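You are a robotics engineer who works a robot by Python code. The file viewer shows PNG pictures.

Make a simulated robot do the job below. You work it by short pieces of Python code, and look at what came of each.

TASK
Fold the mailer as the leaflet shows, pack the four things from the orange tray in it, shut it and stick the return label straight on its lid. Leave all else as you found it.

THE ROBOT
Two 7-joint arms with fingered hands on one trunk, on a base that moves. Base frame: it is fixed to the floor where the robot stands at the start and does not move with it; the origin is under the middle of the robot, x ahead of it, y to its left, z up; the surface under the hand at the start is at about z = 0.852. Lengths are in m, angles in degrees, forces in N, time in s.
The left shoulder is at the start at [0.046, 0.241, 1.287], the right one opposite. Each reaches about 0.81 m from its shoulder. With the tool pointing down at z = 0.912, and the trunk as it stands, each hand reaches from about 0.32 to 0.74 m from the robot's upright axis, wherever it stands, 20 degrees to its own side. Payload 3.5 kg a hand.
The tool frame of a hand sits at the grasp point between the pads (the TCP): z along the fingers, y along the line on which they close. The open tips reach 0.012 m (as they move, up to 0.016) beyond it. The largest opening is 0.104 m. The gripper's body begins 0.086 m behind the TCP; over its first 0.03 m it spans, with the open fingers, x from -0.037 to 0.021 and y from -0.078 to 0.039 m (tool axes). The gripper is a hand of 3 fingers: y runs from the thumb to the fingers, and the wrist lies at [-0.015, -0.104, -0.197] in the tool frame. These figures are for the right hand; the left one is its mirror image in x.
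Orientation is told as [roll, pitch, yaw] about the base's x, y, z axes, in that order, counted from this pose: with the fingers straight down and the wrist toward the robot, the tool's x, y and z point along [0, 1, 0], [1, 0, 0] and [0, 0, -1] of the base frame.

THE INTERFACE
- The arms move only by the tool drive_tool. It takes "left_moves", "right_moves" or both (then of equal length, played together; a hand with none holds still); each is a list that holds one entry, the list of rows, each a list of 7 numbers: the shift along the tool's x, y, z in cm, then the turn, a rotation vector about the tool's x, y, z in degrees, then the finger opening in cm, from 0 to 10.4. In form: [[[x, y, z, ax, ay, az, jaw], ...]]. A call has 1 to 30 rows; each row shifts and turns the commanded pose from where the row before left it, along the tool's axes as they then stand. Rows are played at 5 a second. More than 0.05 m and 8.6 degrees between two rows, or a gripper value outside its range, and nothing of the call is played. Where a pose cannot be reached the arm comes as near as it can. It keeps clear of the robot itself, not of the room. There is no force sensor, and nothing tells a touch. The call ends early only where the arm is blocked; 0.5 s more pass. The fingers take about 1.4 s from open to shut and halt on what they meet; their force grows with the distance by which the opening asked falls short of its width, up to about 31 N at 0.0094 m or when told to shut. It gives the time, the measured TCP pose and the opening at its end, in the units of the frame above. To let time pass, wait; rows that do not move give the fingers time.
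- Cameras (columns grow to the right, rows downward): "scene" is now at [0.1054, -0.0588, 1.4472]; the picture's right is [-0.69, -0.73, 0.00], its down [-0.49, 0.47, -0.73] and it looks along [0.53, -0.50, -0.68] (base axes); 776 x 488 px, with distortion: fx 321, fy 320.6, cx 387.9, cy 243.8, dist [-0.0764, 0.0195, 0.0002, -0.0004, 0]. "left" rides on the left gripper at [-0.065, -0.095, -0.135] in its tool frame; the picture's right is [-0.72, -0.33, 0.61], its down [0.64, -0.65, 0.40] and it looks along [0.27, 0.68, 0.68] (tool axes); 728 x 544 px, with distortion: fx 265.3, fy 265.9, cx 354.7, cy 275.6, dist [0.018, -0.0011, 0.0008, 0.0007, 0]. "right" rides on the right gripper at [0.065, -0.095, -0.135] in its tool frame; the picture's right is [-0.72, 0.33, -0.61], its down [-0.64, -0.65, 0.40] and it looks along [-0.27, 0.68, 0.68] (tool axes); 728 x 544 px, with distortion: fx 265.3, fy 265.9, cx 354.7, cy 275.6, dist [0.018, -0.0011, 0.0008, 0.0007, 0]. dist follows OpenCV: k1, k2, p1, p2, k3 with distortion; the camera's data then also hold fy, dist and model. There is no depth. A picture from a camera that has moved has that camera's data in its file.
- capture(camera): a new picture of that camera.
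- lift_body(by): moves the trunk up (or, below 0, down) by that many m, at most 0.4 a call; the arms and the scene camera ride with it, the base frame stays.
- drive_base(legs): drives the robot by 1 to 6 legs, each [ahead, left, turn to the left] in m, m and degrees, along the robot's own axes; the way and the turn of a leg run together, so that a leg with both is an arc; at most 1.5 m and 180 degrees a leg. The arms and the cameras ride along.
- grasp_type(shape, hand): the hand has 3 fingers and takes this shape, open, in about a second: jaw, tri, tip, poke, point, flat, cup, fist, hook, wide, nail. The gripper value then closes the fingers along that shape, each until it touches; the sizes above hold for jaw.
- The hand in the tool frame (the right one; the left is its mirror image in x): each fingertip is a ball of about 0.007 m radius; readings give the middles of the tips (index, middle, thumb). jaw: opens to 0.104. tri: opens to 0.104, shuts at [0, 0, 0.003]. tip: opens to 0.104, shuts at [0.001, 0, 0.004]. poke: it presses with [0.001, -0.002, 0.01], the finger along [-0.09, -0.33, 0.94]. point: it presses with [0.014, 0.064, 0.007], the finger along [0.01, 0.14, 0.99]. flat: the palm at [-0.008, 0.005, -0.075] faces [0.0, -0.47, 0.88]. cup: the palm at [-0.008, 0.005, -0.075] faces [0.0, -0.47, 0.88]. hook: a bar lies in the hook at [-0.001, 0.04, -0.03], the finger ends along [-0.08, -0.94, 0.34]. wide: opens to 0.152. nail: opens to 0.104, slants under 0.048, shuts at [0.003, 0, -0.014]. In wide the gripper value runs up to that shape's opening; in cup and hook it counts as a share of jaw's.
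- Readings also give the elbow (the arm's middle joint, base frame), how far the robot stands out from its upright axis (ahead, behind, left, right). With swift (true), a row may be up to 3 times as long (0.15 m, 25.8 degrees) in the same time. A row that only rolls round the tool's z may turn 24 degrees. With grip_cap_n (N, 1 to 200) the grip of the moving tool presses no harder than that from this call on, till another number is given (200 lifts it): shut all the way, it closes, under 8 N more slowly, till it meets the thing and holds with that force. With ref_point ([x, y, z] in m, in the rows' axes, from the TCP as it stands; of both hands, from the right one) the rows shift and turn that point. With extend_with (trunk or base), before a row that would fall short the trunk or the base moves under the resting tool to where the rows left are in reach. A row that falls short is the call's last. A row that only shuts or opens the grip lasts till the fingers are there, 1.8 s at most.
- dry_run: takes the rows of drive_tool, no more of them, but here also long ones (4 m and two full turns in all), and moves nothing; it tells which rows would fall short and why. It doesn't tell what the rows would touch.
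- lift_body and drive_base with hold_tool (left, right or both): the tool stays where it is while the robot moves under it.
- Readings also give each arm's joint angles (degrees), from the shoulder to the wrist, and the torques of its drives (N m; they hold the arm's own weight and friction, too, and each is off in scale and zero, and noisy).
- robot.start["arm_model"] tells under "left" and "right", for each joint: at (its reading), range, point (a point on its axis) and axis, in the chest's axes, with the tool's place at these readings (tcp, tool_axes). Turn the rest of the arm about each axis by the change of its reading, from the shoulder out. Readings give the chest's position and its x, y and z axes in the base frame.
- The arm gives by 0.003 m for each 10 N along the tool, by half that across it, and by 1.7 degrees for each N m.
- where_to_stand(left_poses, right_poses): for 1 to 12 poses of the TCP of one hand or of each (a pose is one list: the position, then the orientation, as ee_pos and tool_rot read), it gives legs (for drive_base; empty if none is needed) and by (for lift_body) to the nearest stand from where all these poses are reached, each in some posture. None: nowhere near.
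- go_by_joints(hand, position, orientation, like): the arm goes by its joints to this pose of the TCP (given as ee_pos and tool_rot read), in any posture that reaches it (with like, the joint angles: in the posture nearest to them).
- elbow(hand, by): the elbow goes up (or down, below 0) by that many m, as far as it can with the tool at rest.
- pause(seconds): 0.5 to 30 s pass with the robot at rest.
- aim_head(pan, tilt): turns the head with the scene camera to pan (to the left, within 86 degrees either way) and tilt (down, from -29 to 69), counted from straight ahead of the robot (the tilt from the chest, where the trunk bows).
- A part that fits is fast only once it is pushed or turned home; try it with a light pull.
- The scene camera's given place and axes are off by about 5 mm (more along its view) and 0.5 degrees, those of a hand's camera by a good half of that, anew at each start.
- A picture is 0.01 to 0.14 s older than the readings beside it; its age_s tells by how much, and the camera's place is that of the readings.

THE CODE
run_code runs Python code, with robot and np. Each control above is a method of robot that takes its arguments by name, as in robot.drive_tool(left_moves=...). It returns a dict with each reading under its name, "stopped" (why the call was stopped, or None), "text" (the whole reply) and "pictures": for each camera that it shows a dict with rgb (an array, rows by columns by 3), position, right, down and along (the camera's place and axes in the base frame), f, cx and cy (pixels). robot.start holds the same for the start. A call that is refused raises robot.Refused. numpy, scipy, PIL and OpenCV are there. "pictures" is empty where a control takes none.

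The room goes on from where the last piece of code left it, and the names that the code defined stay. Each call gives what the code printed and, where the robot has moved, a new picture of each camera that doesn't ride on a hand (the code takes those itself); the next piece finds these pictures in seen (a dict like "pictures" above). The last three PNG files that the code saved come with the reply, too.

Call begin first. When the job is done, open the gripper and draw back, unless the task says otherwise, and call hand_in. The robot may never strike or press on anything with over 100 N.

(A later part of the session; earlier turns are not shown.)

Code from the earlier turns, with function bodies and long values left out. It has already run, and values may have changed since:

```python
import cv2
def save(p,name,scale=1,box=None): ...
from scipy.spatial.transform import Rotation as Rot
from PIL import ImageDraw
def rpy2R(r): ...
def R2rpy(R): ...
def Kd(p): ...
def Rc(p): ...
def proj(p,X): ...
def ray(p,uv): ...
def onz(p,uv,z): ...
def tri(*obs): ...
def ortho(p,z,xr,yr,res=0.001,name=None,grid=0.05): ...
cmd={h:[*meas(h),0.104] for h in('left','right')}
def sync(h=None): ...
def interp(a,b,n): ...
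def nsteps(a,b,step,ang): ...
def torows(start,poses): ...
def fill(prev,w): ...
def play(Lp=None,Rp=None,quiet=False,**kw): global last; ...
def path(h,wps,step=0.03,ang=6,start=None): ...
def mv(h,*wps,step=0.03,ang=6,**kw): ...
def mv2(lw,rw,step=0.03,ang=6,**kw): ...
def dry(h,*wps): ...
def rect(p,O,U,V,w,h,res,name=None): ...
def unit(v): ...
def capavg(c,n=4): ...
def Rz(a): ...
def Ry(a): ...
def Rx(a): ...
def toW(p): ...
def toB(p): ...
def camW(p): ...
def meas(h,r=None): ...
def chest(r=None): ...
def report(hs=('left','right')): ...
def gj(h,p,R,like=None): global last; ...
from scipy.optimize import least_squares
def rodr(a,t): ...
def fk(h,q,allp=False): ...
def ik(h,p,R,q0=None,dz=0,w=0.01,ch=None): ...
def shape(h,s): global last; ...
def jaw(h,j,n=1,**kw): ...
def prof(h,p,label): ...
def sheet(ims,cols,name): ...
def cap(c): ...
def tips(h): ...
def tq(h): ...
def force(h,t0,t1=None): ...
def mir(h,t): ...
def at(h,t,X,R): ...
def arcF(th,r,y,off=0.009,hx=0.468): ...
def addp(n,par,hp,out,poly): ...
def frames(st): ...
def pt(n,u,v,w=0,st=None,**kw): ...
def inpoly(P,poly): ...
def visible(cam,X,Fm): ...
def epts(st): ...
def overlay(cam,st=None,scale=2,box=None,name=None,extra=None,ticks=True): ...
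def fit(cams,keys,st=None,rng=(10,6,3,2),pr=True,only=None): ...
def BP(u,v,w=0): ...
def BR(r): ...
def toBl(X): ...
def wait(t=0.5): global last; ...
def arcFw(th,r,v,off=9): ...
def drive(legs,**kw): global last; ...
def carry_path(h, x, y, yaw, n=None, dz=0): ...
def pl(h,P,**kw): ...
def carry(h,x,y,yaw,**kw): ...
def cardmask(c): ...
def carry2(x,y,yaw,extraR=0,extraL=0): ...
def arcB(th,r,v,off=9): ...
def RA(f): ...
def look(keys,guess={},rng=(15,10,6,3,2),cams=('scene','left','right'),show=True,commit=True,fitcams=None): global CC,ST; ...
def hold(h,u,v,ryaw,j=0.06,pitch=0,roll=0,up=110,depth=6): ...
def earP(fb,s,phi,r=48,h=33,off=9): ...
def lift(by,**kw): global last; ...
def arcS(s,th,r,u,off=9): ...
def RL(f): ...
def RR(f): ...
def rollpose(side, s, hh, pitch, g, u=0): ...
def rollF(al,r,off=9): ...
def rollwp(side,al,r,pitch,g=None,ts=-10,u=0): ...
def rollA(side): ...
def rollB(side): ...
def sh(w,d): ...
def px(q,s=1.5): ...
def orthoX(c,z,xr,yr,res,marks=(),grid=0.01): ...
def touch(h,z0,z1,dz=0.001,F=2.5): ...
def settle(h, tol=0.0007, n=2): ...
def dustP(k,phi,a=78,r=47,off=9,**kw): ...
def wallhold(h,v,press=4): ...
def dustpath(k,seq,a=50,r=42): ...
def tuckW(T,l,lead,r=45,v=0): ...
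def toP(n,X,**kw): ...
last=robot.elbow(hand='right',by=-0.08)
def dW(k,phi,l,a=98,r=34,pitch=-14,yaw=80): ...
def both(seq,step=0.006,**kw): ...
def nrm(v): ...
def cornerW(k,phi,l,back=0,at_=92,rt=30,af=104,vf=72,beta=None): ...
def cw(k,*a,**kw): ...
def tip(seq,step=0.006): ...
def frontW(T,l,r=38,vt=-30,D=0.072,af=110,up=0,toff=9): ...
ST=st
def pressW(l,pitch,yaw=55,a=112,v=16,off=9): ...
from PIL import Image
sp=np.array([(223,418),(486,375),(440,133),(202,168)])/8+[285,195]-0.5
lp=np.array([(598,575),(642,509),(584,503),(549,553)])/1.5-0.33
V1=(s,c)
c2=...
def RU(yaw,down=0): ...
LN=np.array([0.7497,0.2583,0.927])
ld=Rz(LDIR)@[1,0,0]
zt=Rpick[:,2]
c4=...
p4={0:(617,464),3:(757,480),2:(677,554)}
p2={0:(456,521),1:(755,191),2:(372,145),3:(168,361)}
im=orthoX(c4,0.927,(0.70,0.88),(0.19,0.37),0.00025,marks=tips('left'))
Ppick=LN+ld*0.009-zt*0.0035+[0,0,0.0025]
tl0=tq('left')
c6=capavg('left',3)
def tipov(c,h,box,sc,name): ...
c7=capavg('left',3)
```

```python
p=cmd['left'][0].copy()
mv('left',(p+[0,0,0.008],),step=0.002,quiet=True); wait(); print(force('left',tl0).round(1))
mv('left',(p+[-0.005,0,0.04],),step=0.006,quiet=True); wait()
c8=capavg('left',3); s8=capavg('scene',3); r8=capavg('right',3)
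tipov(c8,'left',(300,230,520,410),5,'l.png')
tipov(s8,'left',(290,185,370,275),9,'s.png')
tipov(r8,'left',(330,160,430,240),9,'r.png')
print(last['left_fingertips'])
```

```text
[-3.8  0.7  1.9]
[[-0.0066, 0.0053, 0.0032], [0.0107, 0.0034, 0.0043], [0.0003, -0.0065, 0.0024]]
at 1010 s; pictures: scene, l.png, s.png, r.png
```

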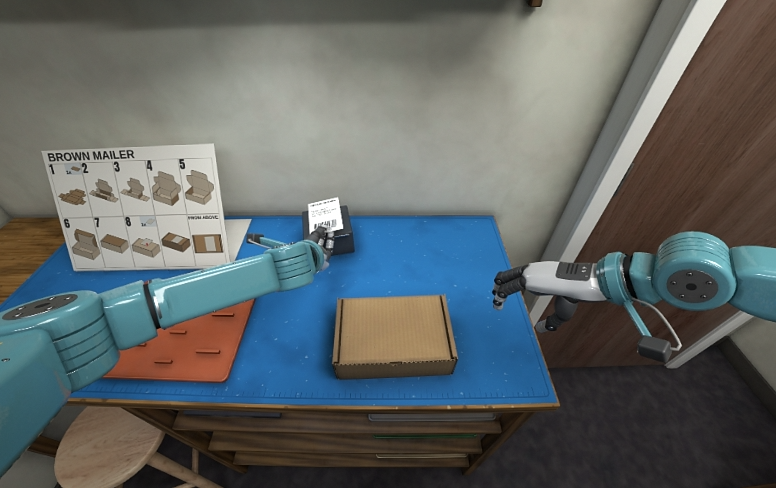

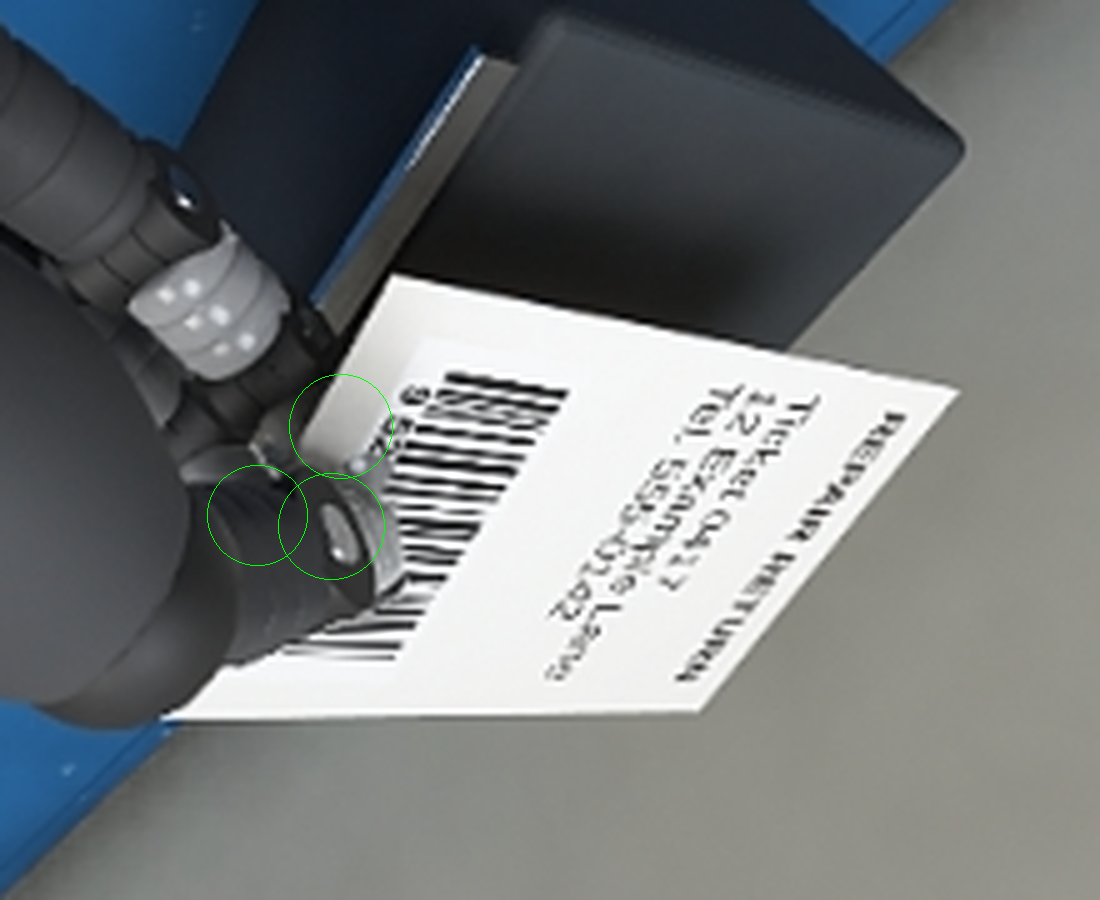

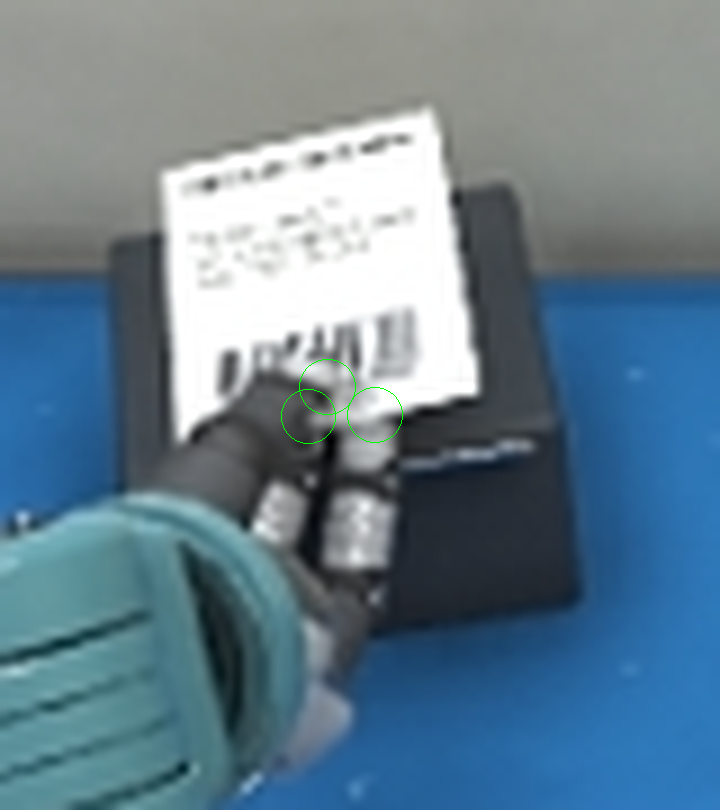

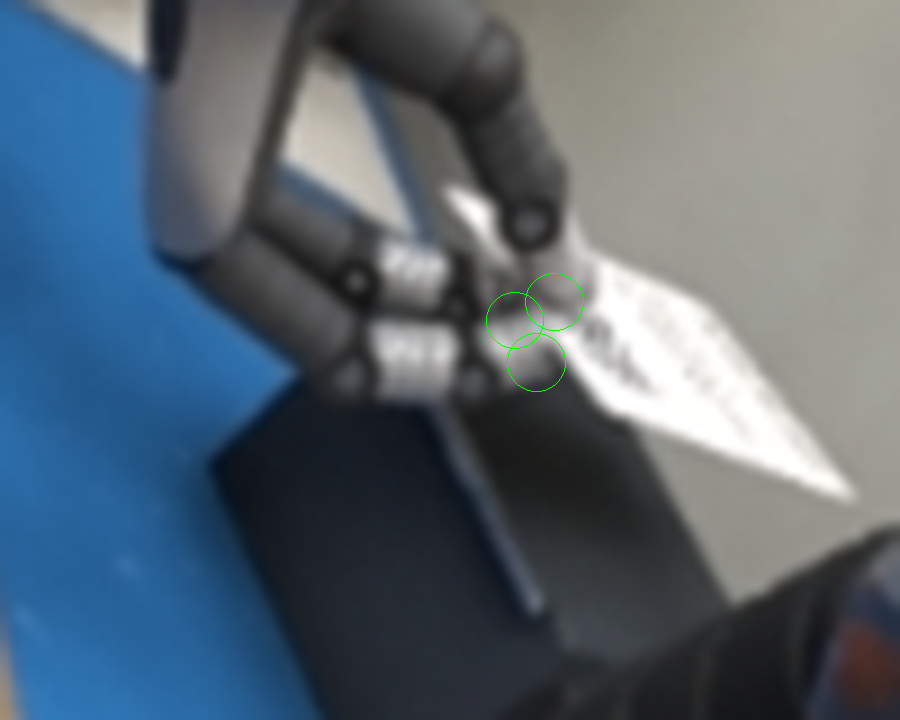

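```python
LW,LL=0.0762,0.1155
LCN=np.array([[-LL/2,LW/2,0],[-LL/2,-LW/2,0],[LL/2,-LW/2,0],[LL/2,LW/2,0]])
obs=[(c8,i,np.array(q)/5+[300,230]-0.5,2.0) for i,q in {0:(393,274),3:(961,391),2:(700,711)}.items()]
obs+=[(s8,i,np.array(q)/9+[290,185]-0.5,1.0) for i,q in {3:(161,172),2:(434,107),1:(479,394)}.items()]
obs+=[(r8,i,np.array(q)/9+[330,160]-0.5,0.7) for i,q in {0:(445,187),1:(612,412),2:(856,498),3:(700,296)}.items()]
def f(x):
    R=Rot.from_rotvec(x[3:6]).as_matrix()@Rz(17); sh_={id(c8):np.zeros(2),id(s8):x[6:8],id(r8):x[8:10]}
    return np.concatenate([w*(proj(c,x[:3]+R@LCN[i])+sh_[id(c)]-q) for c,i,q,w in obs]+[0.5*x[6:]])
r=least_squares(f,np.r_[0.80,0.275,0.97,0,0,0,0,0,0,0]); print(r.x.round(4),r.fun.round(1))
RLb=Rot.from_rotvec(r.x[3:6]).as_matrix()@Rz(17); PLb=r.x[:3]
print(Rot.from_matrix(RLb).as_euler('xyz',degrees=True).round(1))
ph,Rh=meas('left'); LT=(Rh.T@(PLb-ph),Rh.T@RLb); print('label in tool',LT[0].round(4)); print('tips in label',((tips('left')-PLb)@RLb*1000).round(1))
def labW(tilt,hfar,du=0,dv=0,dyaw=0,roll=0):
    # far edge centre at box (58.2+du,-19.5+dv,hfar)
    RL_=Rz(ST['yaw']+dyaw)@Ry(tilt)@Rx(roll); Pc=BP(58.2+du,-19.5+dv,hfar)-RL_@[LL/2,0,0]
    R=RL_@LT[1].T; return (Pc-R@LT[0],R)
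w=labW(13,70); print(toBl(w[0]).round(0),(w[0]+w[1]@[0.015,-0.104,-0.197]).round(3))
r=dry('left',(cmd['left'][0]+[-0.08,-0.02,0.04],),labW(13,130),labW(13,90),w,sh(w,[-30,0,0]))
```

```text
[ 0.8004  0.271   0.9745 -0.1125 -0.0676 -0.0302 -1.3932  0.8935 -0.539  -1.7558] [-0.2  0.1  0.2 -0.1  0.1 -0.1  0.4 -0.3  0.2  0.1 -0.2 -0.  -0.1 -0.3 -0.7 -0.9  0.4  0.6  0.7  1.2 -0.7  0.4 -0.3 -0.9]
[-7.3 -1.9 15.4]
label in tool [-0.0146 -0.0055  0.0483]
tips in label [[-45.4   9.2  -8.3]
 [-50.3  -7.5  -8.3]
 [-48.1   1.6   2.7]]
[-48. -16.  91.] [0.342 0.097 1.101]
every row is in reach
left fingertips at the last pose, as now bent (base frame): [[0.2, -0.504, 0.94], [0.189, -0.518, 0.941], [0.197, -0.511, 0.952]]
at 1010 s; pictures: scene
```

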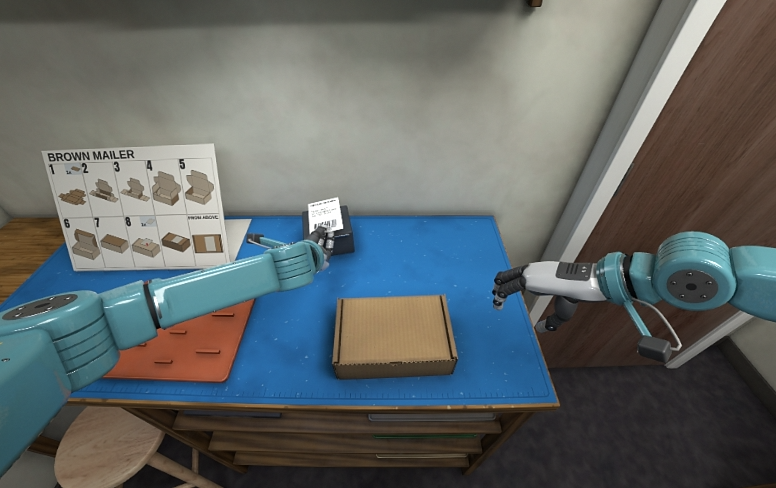

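```python
mv('left',(cmd['left'][0]+[-0.08,-0.02,0.04],),labW(13,130),step=0.02,ang=4,quiet=True)
mv('left',labW(13,95),step=0.01)
shape('right','point'); wait(1.0); TP=np.array(last['right_fingertips'][0]); print(TP)
RP=BR([0,-14,72])
w=at('right',TP,BP(48,-110,125),RP)
r=dry('right',w,at('right',TP,BP(48,-19.5,100),RP),at('right',TP,BP(48,-19.5,75),RP))
if 'every row' in r['text']: mv('right',w)
wait()
CC={c:capavg(c,3) for c in('scene','left','right')}
save(CC['scene'],'s.png',6,(310,270,480,400)); save(CC['left'],'l.png',1.5); save(CC['right'],'r.png',1.5)
```

```text
left pos [0.5016 0.0757 0.971 ] rpy [ -4.9  73.6 160.5] gap 0.0001 err mm [0.1 0.6 0.1] deg [-0.   0.  -0.2] q [54.6, 14.5, -92.2, 117.9, 14.3, -92.4, -100.7]
right point [[0.014, 0.0658, -0.0025], [-0.01, -0.0084, -0.0523], [0.0181, 0.0337, -0.0279]] 0.0
[0.0142 0.0625 0.0001]
every row is in reach
right fingertips at the last pose, as now bent (base frame): [[0.309, -0.559, 0.93], [0.274, -0.635, 0.969], [0.282, -0.584, 0.949]]
right pos [ 0.6071 -0.0691  0.9662] rpy [  0.5 -13.9  78.3] gap 0.0958 err mm [-2.4  0.6  1.2] deg [-0.   0.5 -0.1] q [75.4, 51.2, -95.1, 86.1, 130.1, -37.3, -69.3]
at 1020 s; pictures: scene, s.png, l.png, r.png
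```

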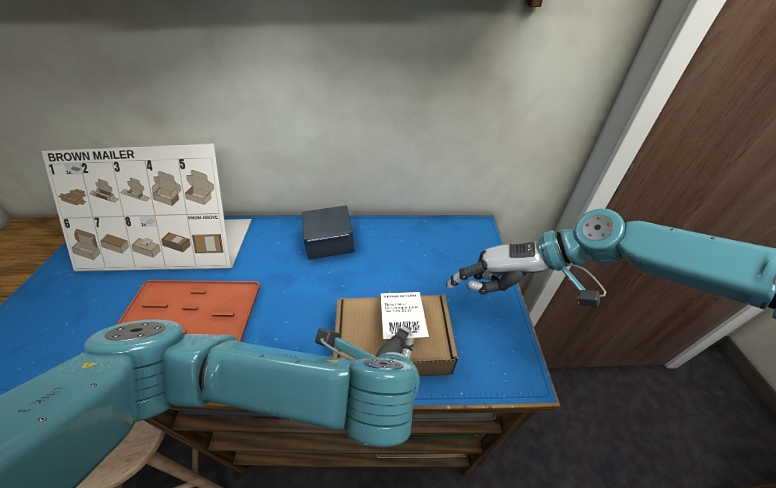

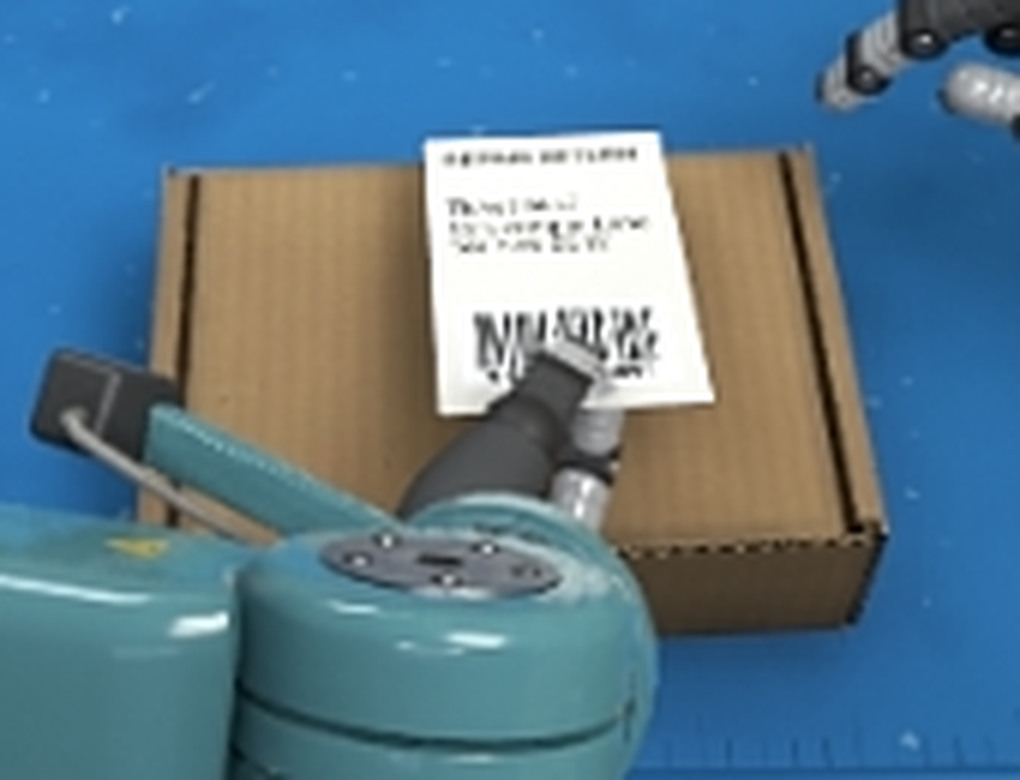

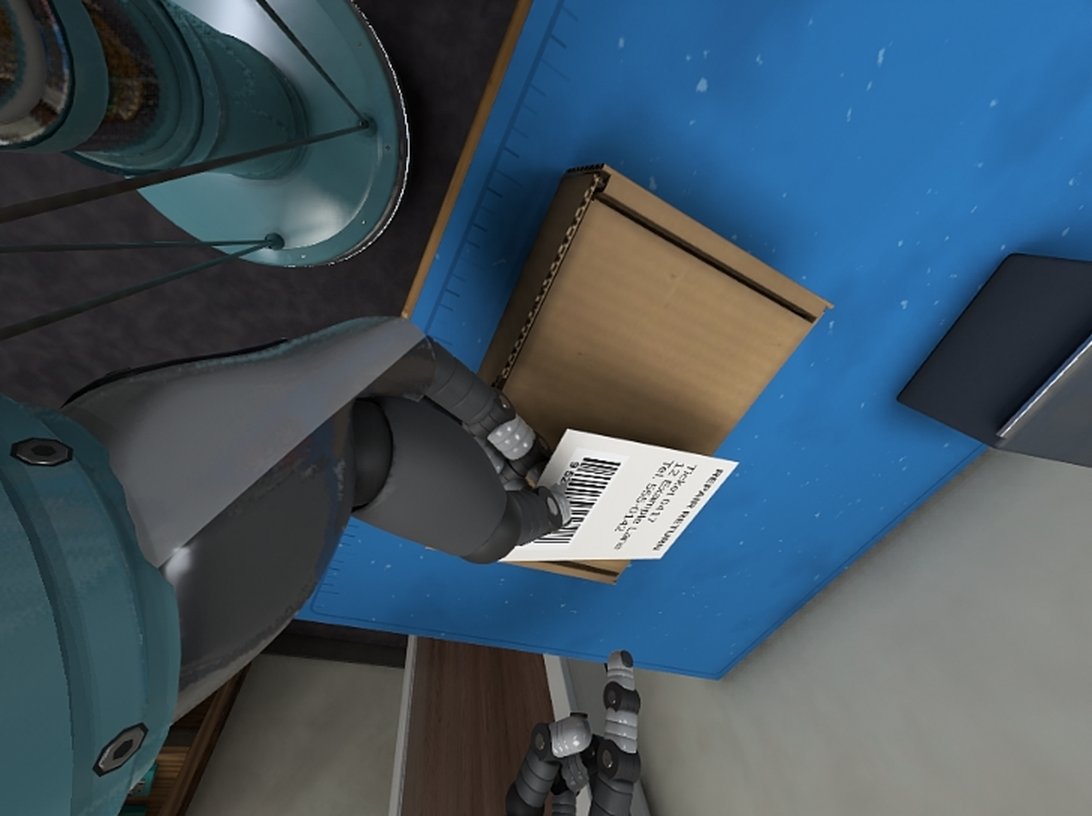

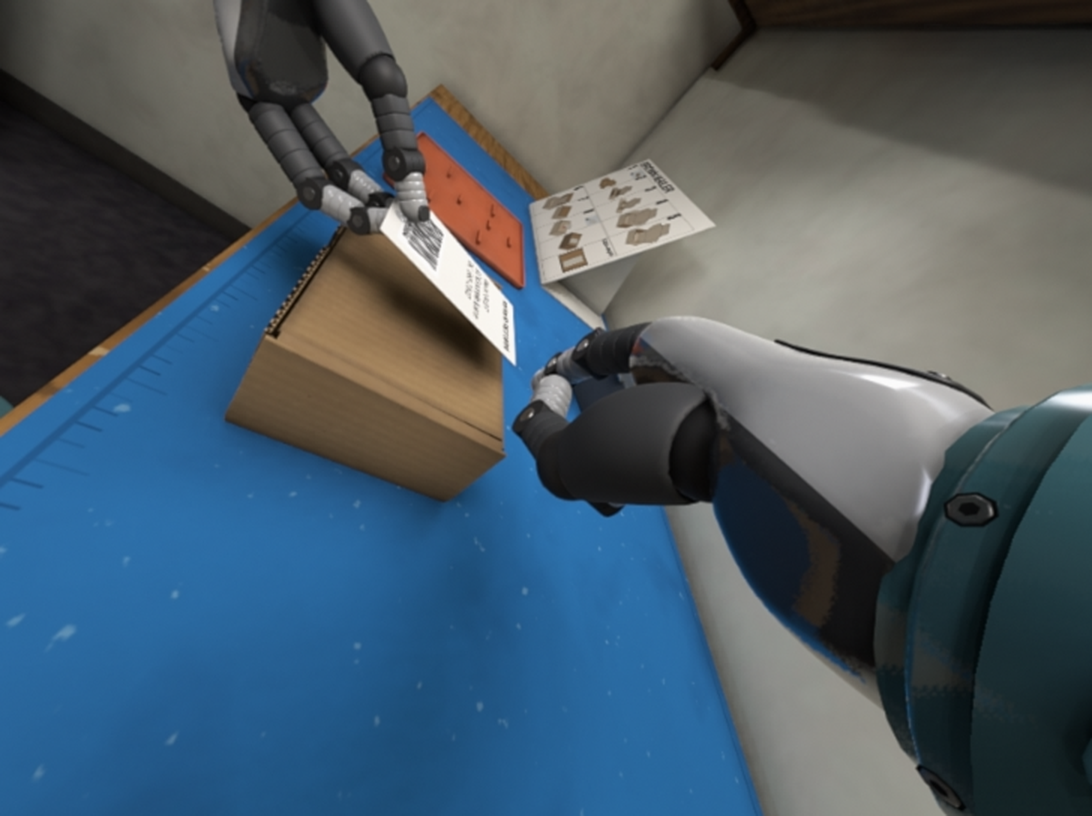

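```python
def camfix(c,d):
    Q=Rot.from_rotvec(np.radians(d[3:6])).as_matrix()
    return {**c,'position':np.array(c['position'])+d[:3]/1000,**{k:Q@np.array(c[k]) for k in('right','down','along')}}
def labedges(c,P,R,rg):
    im=cv2.GaussianBlur(c['rgb'].astype(np.float32).min(2),(0,0),0.6); out=[]
    for i in range(4):
        A_,B_=LCN[i],LCN[(i+1)%4]; t=np.linspace(0.06,0.94,16)[:,None]; Xl=A_+(B_-A_)*t
        uv=proj(c,P+Xl@R.T); d=proj(c,P+(Xl+(B_-A_)*0.01)@R.T)-uv; n=np.c_[-d[:,1],d[:,0]]; n/=np.linalg.norm(n,axis=1)[:,None]
        ctr=proj(c,P); n*=np.sign(((uv-ctr)*n).sum(1))[:,None]
        s_=np.arange(-rg-2,rg+2.01,0.25); G=(uv[:,None]+s_[None,:,None]*n[:,None]).astype(np.float32); v=cv2.remap(im,G[...,0],G[...,1],cv2.INTER_LINEAR)
        for k in range(len(uv)):
            w=np.where(v[k]>0.5*(v[k].max()+v[k,-3:].mean()))[0]
            if v[k].max()>165 and v[k,-3:].mean()<125 and 2<w[-1]<len(s_)-5: out.append((Xl[k],uv[k]+s_[w[-1]]*n[k]+0.12*n[k],n[k]))
    return out
def labfit(cams,P,R,rgs=(7,4,2.5),pr=True):
    for rg in rgs:
        E=[labedges(c,P,R,rg) for c in cams]
        def f(x):
            R2=Rot.from_rotvec(x[3:]/100).as_matrix()@R; P2=P+x[:3]/1000
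            return np.concatenate([((proj(c,P2+np.array([e[0] for e in Ee])@R2.T)-[e[1] for e in Ee])*[e[2] for e in Ee]).sum(1) for c,Ee in zip(cams,E) if Ee]+[0.02*x])
        r=least_squares(f,np.zeros(6),loss='cauchy',f_scale=0.7); R=Rot.from_rotvec(r.x[3:]/100).as_matrix()@R; P=P+r.x[:3]/1000
    if pr: print('n',[len(e) for e in E],'med',np.median(abs(r.fun)).round(2),'centre',toBl(P).round(1),'rpy',Rot.from_matrix(Rz(-ST['yaw'])@R).as_euler('xyz',degrees=True).round(1),'\n corners',toBl(P+LCN@R.T).round(1).tolist())
    return P,R
BX={'blt':(70.8,109.8,68.5),'brt':(70.8,-109.8,68.5),'frt':(-70.8,-109.8,68.5),'flt':(-70.8,109.8,68.5),'frb':(-70.8,-109.8,-1),'flb':(-70.8,109.8,-1),'brb':(70.8,-109.8,-1)}
pk={'scene':{k:np.array(q)/6+[310,270]-0.5 for k,q in dict(blt=(166,169),brt=(812,148),frt=(888,531),frb=(855,628)).items()},
    'left':{k:np.array(q)/1.5-0.33 for k,q in dict(flt=(605,165),blt=(833,307),brt=(615,584),flb=(566,172)).items()},
    'right':{k:np.array(q)/1.5-0.33 for k,q in dict(frt=(265,335),brt=(505,455),frb=(225,418),brb=(447,502)).items()}}
CF={}
for n in pk:
    def f(d): return np.r_[np.concatenate([proj(camfix(CC[n],d),BP(*BX[k]))-q for k,q in pk[n].items()])/0.7,d[:3]/3,d[3:]/0.5]
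    print(n,f(np.zeros(6))[:8].round(1)*0.7); r=least_squares(f,np.zeros(6)); print('  ',r.x.round(1),(r.fun[:8]*0.7).round(1)); CF[n]=r.x
ph,Rh=meas('left'); P0,R0_=ph+Rh@LT[0],Rh@LT[1]
print('pred',toBl(P0).round(1))
labfit([CC[n] for n in CC],P0,R0_)
P1,R1=labfit([camfix(CC[n],CF[n]) for n in CC],P0,R0_)
print('tips in label',((tips('left')-P1)@R1*1000).round(1))
```

```text
scene [-0.49 -1.12 -0.42 -1.19 -0.28  0.49 -0.56  0.49]
   [-1.4  0.2  1.7  0.2 -0.1 -0.2] [ 0.  -0.3 -0.3 -0.9  0.2  0.5 -0.   0.5]
left [ 1.26 -4.41  4.97 -4.55  3.29 -1.61  0.14 -4.9 ]
   [-0.3  0.1  2.4  0.4  0.2  0.7] [ 0.   0.5  0.2 -0.   0.2 -0.  -0.4 -0.7]
right [ 1.12  0.7   3.08  0.91 -2.03  1.47  0.49  1.68]
   [ 2.5 -2.4  4.1 -0.3  0.3  0.3] [ 0.7  0.3  1.  -0.4 -1.   0.1 -0.6 -0. ]
pred [  2.1 -19.  108.1]
n [58, 50, 48] med 0.41 centre [  1.3 -19.1 107.4] rpy [ 0.6 13.1  0.2] 
 corners [[-55.0, 18.8, 120.9], [-54.8, -57.4, 120.1], [57.7, -56.9, 94.0], [57.5, 19.3, 94.8]]
n [58, 50, 48] med 0.34 centre [  2.6 -17.3 107.5] rpy [ 0.9 12.8  1. ] 
 corners [[-54.2, 19.8, 120.8], [-53.2, -56.3, 119.7], [59.5, -54.4, 94.2], [58.4, 21.8, 95.3]]
tips in label [[-46.4   6.7  -6.8]
 [-52.6  -8.5  -6.3]
 [-48.8   0.6   3.3]]
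at 1020 s; pictures: none, as the robot has not moved
```

```python
ph,Rh=cmd['left'][0],cmd['left'][1]; LT=(Rh.T@(P1-ph),Rh.T@R1)
mv('left',labW(13,85),labW(13,74.5),step=0.004); wait()
def labnow(P=None,R=None,cams=('scene','left','right'),**kw):
    global CC
    CC={c:capavg(c,3) for c in('scene','left','right')}
    if P is None: ph,Rh=cmd['left'][:2]; P,R=ph+Rh@LT[0],Rh@LT[1]
    return labfit([camfix(CC[n],CF[n]) for n in cams],P,R,**kw)
P2,R2=labnow()
save(CC['scene'],'s.png',6,(310,270,480,400)); save(CC['left'],'l.png',3,(280,90,620,420)); save(CC['right'],'r.png',4,(130,90,400,350))
```

```text
left pos [0.5016 0.0736 0.9518] rpy [ -3.2  73.8 161.7] gap 0.0001 err mm [0.6 0.  0.7] deg [ 0.3 -0.1  0.2] q [53.2, 14.8, -93.9, 115.4, 12.1, -88.7, -100.3]
n [58, 50, 51] med 0.34 centre [  2.5 -19.7  87.7] rpy [-0.2 12.6  0.3] 
 corners [[-54.1, 18.1, 100.2], [-53.6, -58.1, 100.5], [59.1, -57.5, 75.3], [58.6, 18.7, 75.0]]
at 1022 s; pictures: scene, s.png, l.png, r.png
```

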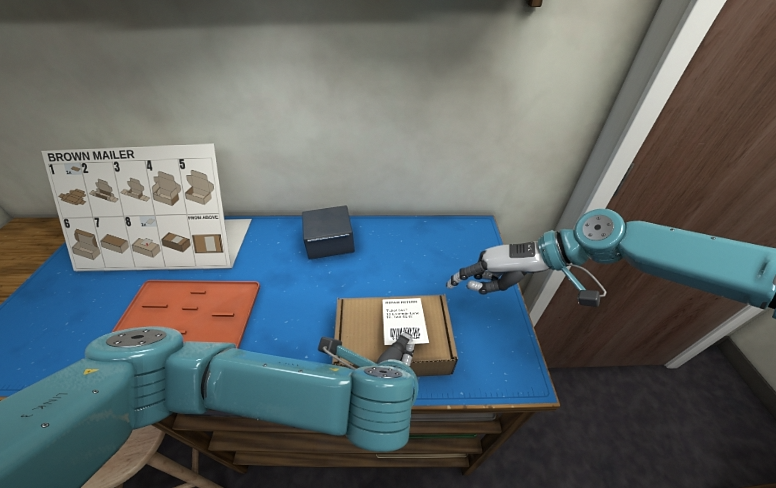

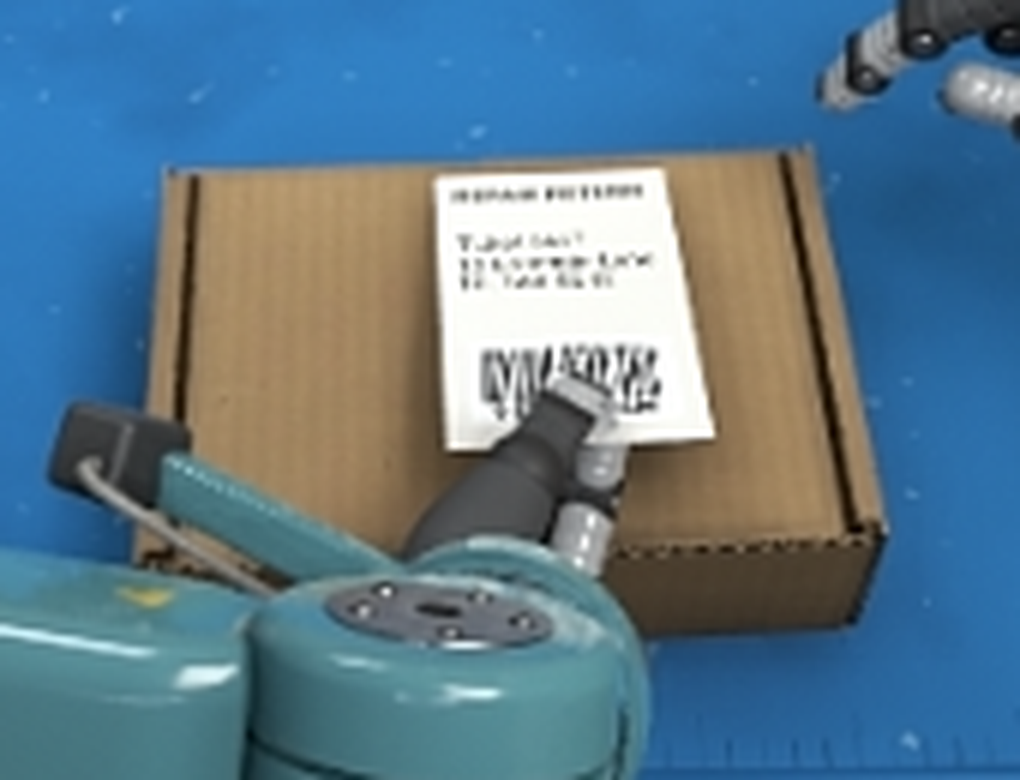

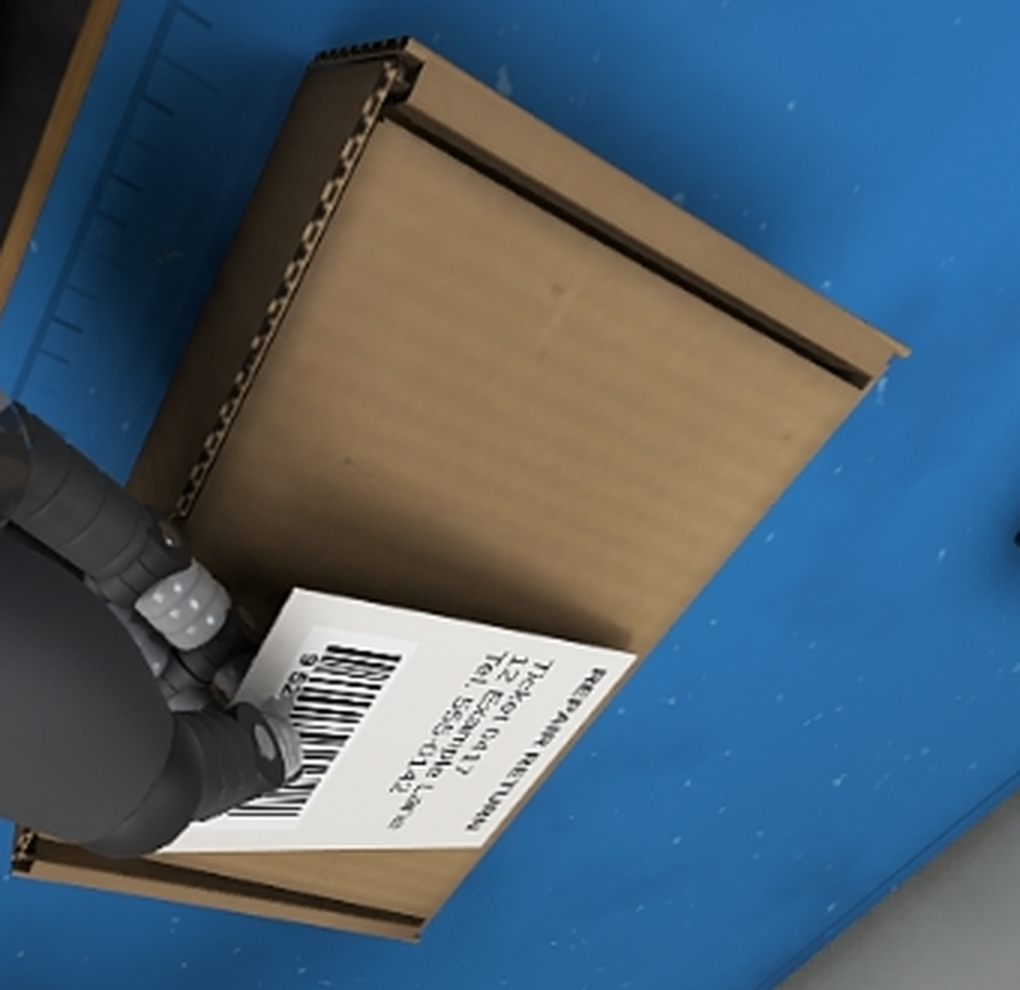

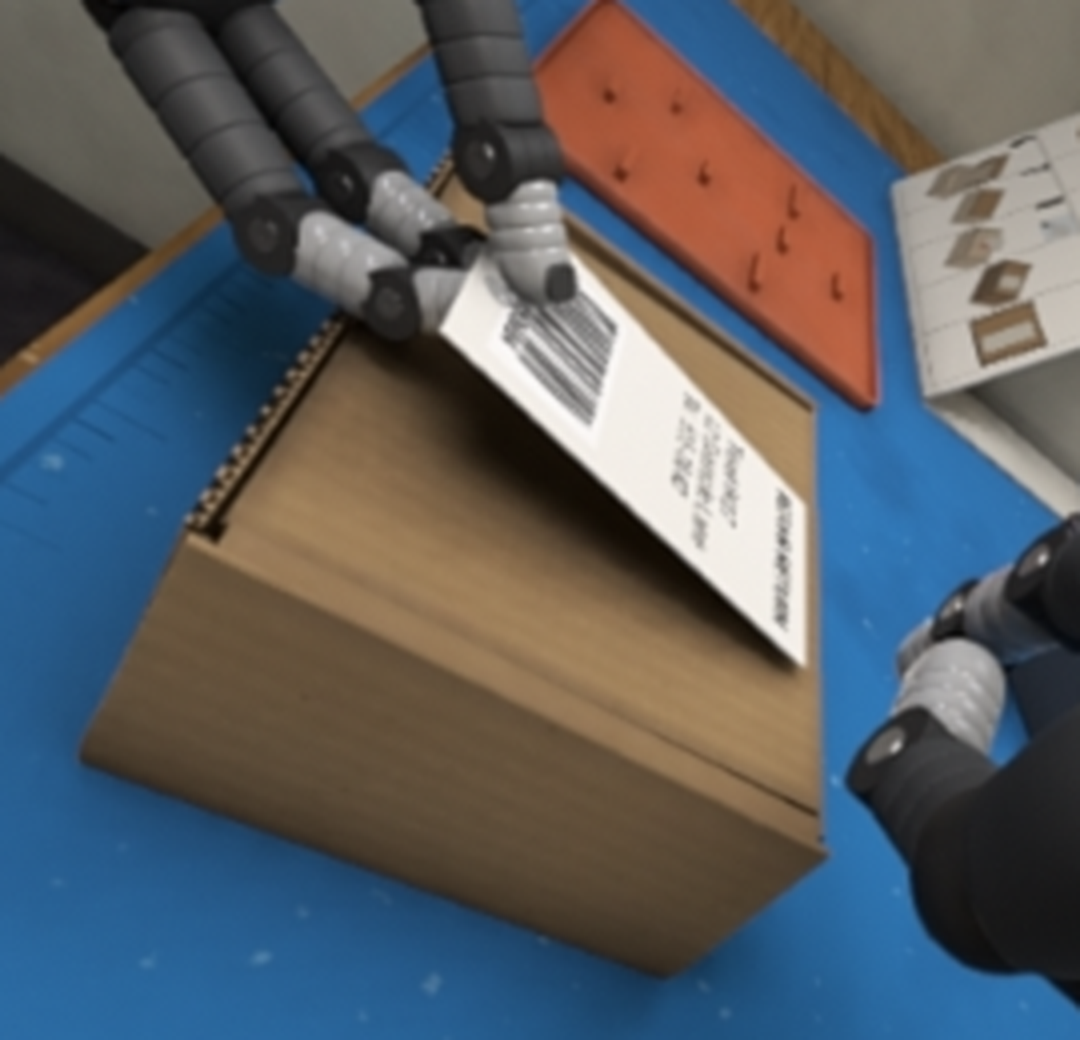

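```python
for hf in (69.5,66.5):
    mv('left',labW(13,hf,du=-0.5,dyaw=-0.2),step=0.002,quiet=True); wait()
    P2,R2=labnow()
save(CC['scene'],'s.png',6,(310,270,480,400)); save(CC['left'],'l.png',3,(280,90,620,420)); save(CC['right'],'r.png',4,(130,90,400,350))
```

```text
n [58, 51, 50] med 0.28 centre [  0.7 -22.2  83.8] rpy [-3.5 13.4 -0.6] 
 corners [[-55.6, 16.4, 94.9], [-55.3, -59.6, 99.5], [57.1, -60.8, 72.7], [56.8, 15.3, 68.2]]
n [58, 52, 47] med 0.36 centre [  1.9 -22.5  83.9] rpy [-5.2 12.  -0.6] 
 corners [[-54.9, 16.1, 92.6], [-54.3, -59.8, 99.3], [58.7, -61.0, 75.3], [58.1, 14.9, 68.6]]
at 1025 s; pictures: scene, s.png, l.png, r.png
```

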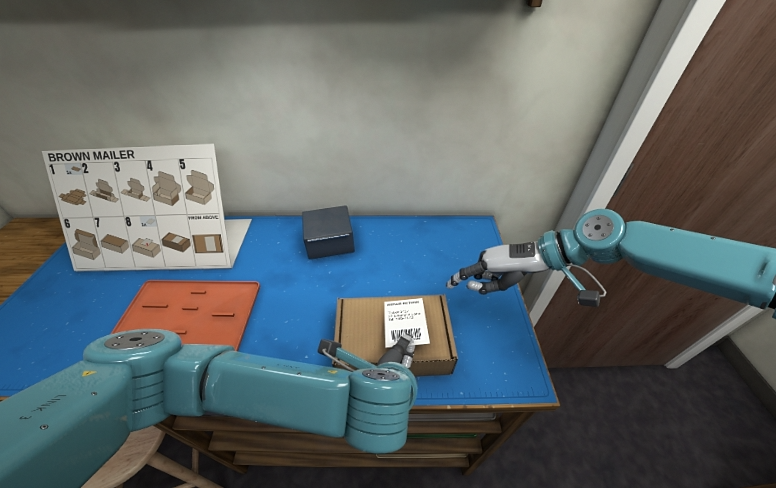

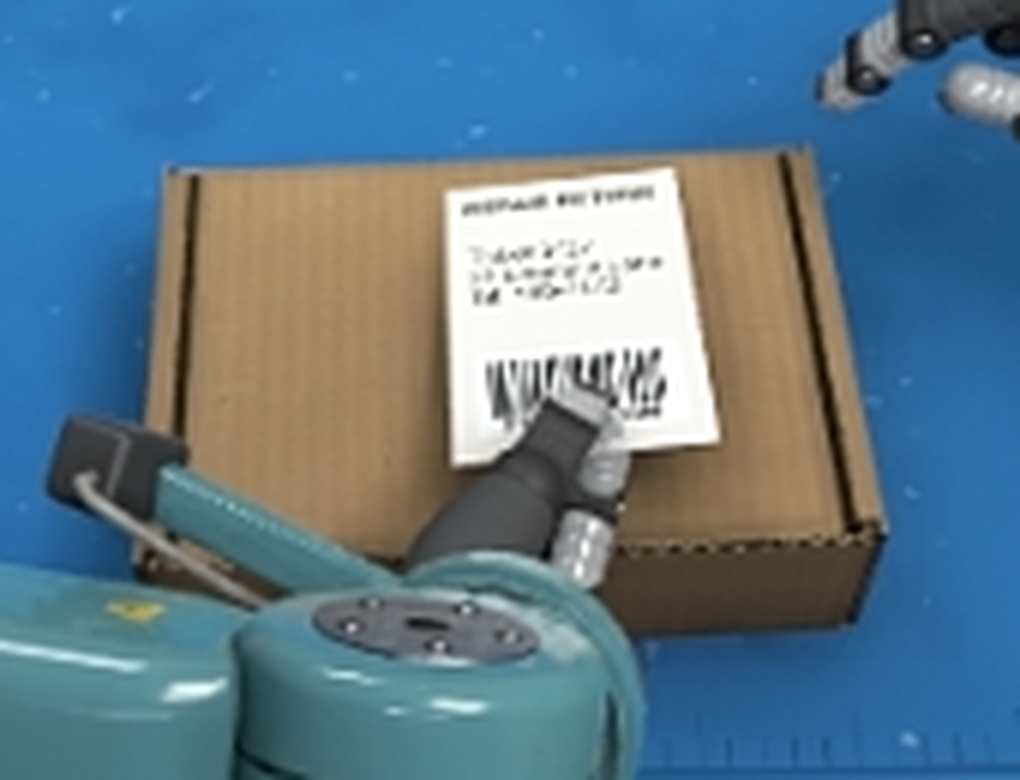

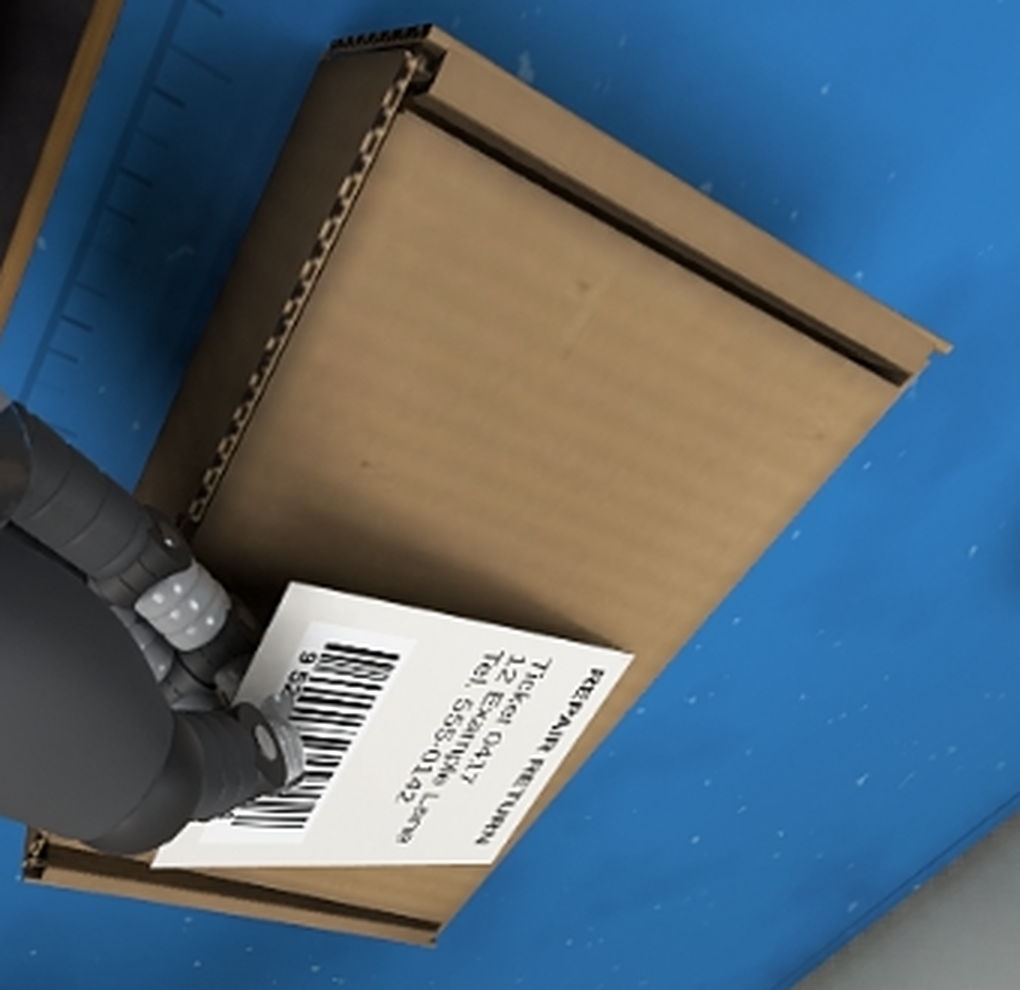

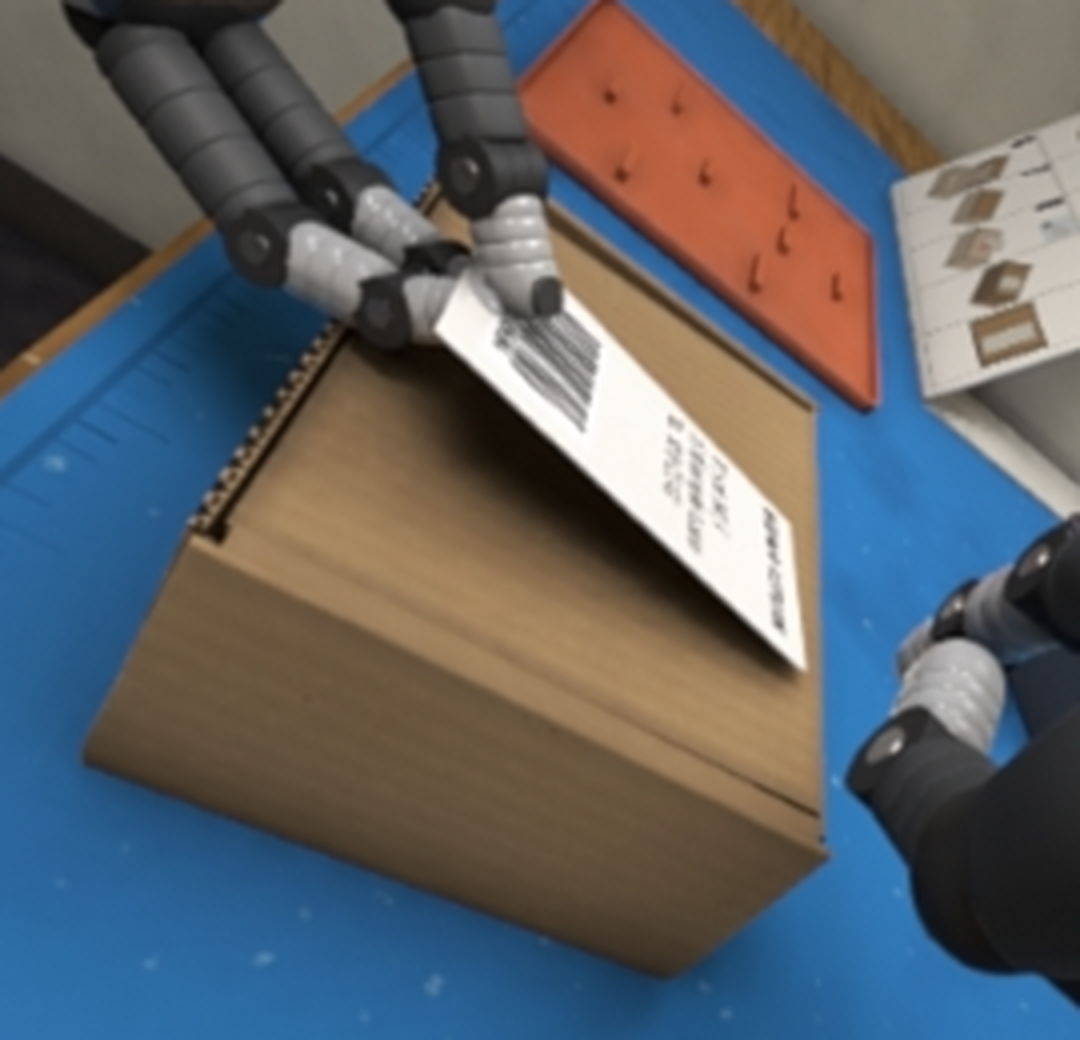

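```python
report(['left']); print(last['left_fingertips'],toBl(tips('left')).round(1))
ph,Rh=meas('left'); print(Rot.from_matrix((Rh@LT[1]).T@R2).as_euler('xyz',degrees=True).round(1),((P2-(ph+Rh@LT[0]))*1000).round(1))
print(((tips('left')-P2)@R2*1000).round(1))
t1=tq('left')
mv('left',labW(15,69.5,du=-0.5,dv=1.5,dyaw=0.3),step=0.002,quiet=True); wait()
print(force('left',t1).round(1)); report(['left']); print(last['left_fingertips'])
P2,R2=labnow(P2,R2)
save(CC['right'],'r.png',4,(130,90,400,350))
```

```text
left pos [0.5019 0.0728 0.9456] rpy [ -0.1  74.  164.1] gap 0.0 err mm [ 1.4 -1.2  2.5] deg [-0.6 -0.1 -0.2] q [52.7, 15.3, -94.2, 115.2, 11.6, -86.9, -100.2]
[[-0.0052, 0.0042, 0.0032], [0.0097, 0.0013, 0.0029], [-0.0005, -0.0082, 0.0033]] [[-44.2 -14.2  85.7]
 [-49.4 -28.2  88.5]
 [-42.7 -19.9  97.6]]
[-4.6 -1.  -0.1] [-0.6 -1.7  1.9]
[[-45.5   8.4  -7.2]
 [-51.   -5.7  -6.7]
 [-46.5   1.7   4.2]]
[  3.    1.5 -10.2]
left pos [0.5002 0.0743 0.9491] rpy [  1.   72.3 165.7] gap 0.0 err mm [-1.  -0.2 -0.7] deg [-0.2 -0.4 -0.1] q [53.2, 15.4, -92.9, 115.6, 14.2, -87.9, -100.5]
[[-0.0052, 0.0042, 0.0032], [0.0112, 0.0046, 0.0043], [0.0019, -0.0065, 0.0014]]
n [58, 48, 50] med 0.19 centre [  1.1 -16.3  86.4] rpy [ 3.3 12.8  3.1] 
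 corners [[-56.7, 18.7, 101.4], [-53.6, -57.3, 97.1], [58.9, -51.2, 71.5], [55.7, 24.8, 75.7]]
at 1026 s; pictures: scene, r.png
```

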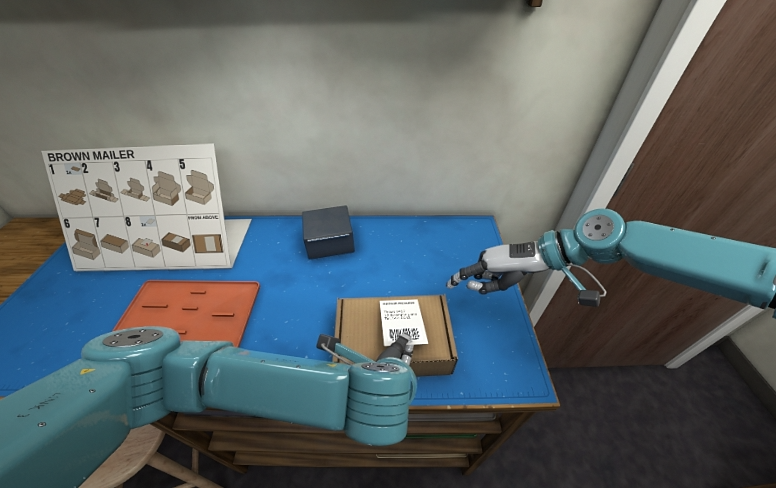

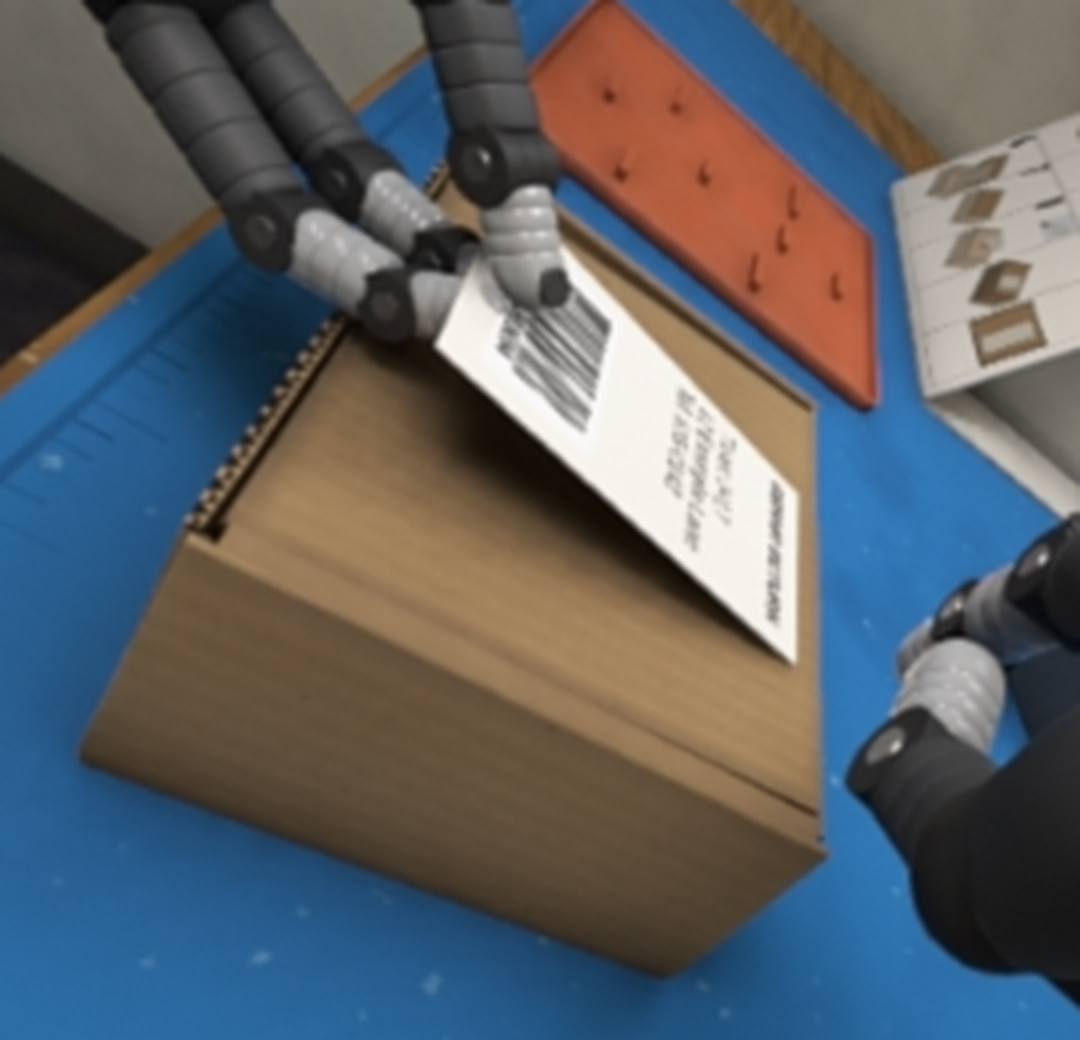

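```python
def upd():
    global LT
    ph,Rh=cmd['left'][:2]; LT=(Rh.T@(P2-ph),Rh.T@R2)
upd()
mv('left',labW(17,76),step=0.002,ang=1.5,quiet=True); wait(); P2,R2=labnow(); upd()
mv('left',labW(17,71.5),step=0.002,ang=1.5,quiet=True); wait(); P2,R2=labnow()
print(last['left_fingertips'],toBl(tips('left')).round(1)); report(['left'])
save(CC['right'],'r.png',4,(130,90,400,350))
```

```text
n [53, 49, 47] med 0.24 centre [  2.4 -20.6  91.9] rpy [-1.2 18.3 -1.7] 
 corners [[-51.5, 19.1, 109.2], [-53.2, -57.1, 110.8], [56.4, -60.4, 74.5], [58.1, 15.8, 73.0]]
n [56, 49, 48] med 0.2 centre [  3.3 -20.2  88.4] rpy [-0.2 17.1 -0.3] 
 corners [[-51.7, 18.2, 105.3], [-52.0, -58.0, 105.5], [58.4, -58.5, 71.5], [58.7, 17.7, 71.3]]
[[-0.0057, 0.0043, 0.0036], [0.0114, 0.0031, 0.0042], [-0.0002, -0.0067, 0.0022]] [[-42.2 -14.7  94. ]
 [-47.8 -30.8  95.9]
 [-41.8 -20.1 105.1]]
left pos [0.5038 0.0724 0.9546] rpy [ 10.   69.9 173.3] gap 0.0 err mm [-0.3 -1.6 -0.6] deg [-0.1  0.  -0.1] q [54.1, 16.9, -90.3, 116.4, 19.1, -85.3, -102.0]
at 1030 s; pictures: scene, r.png
```

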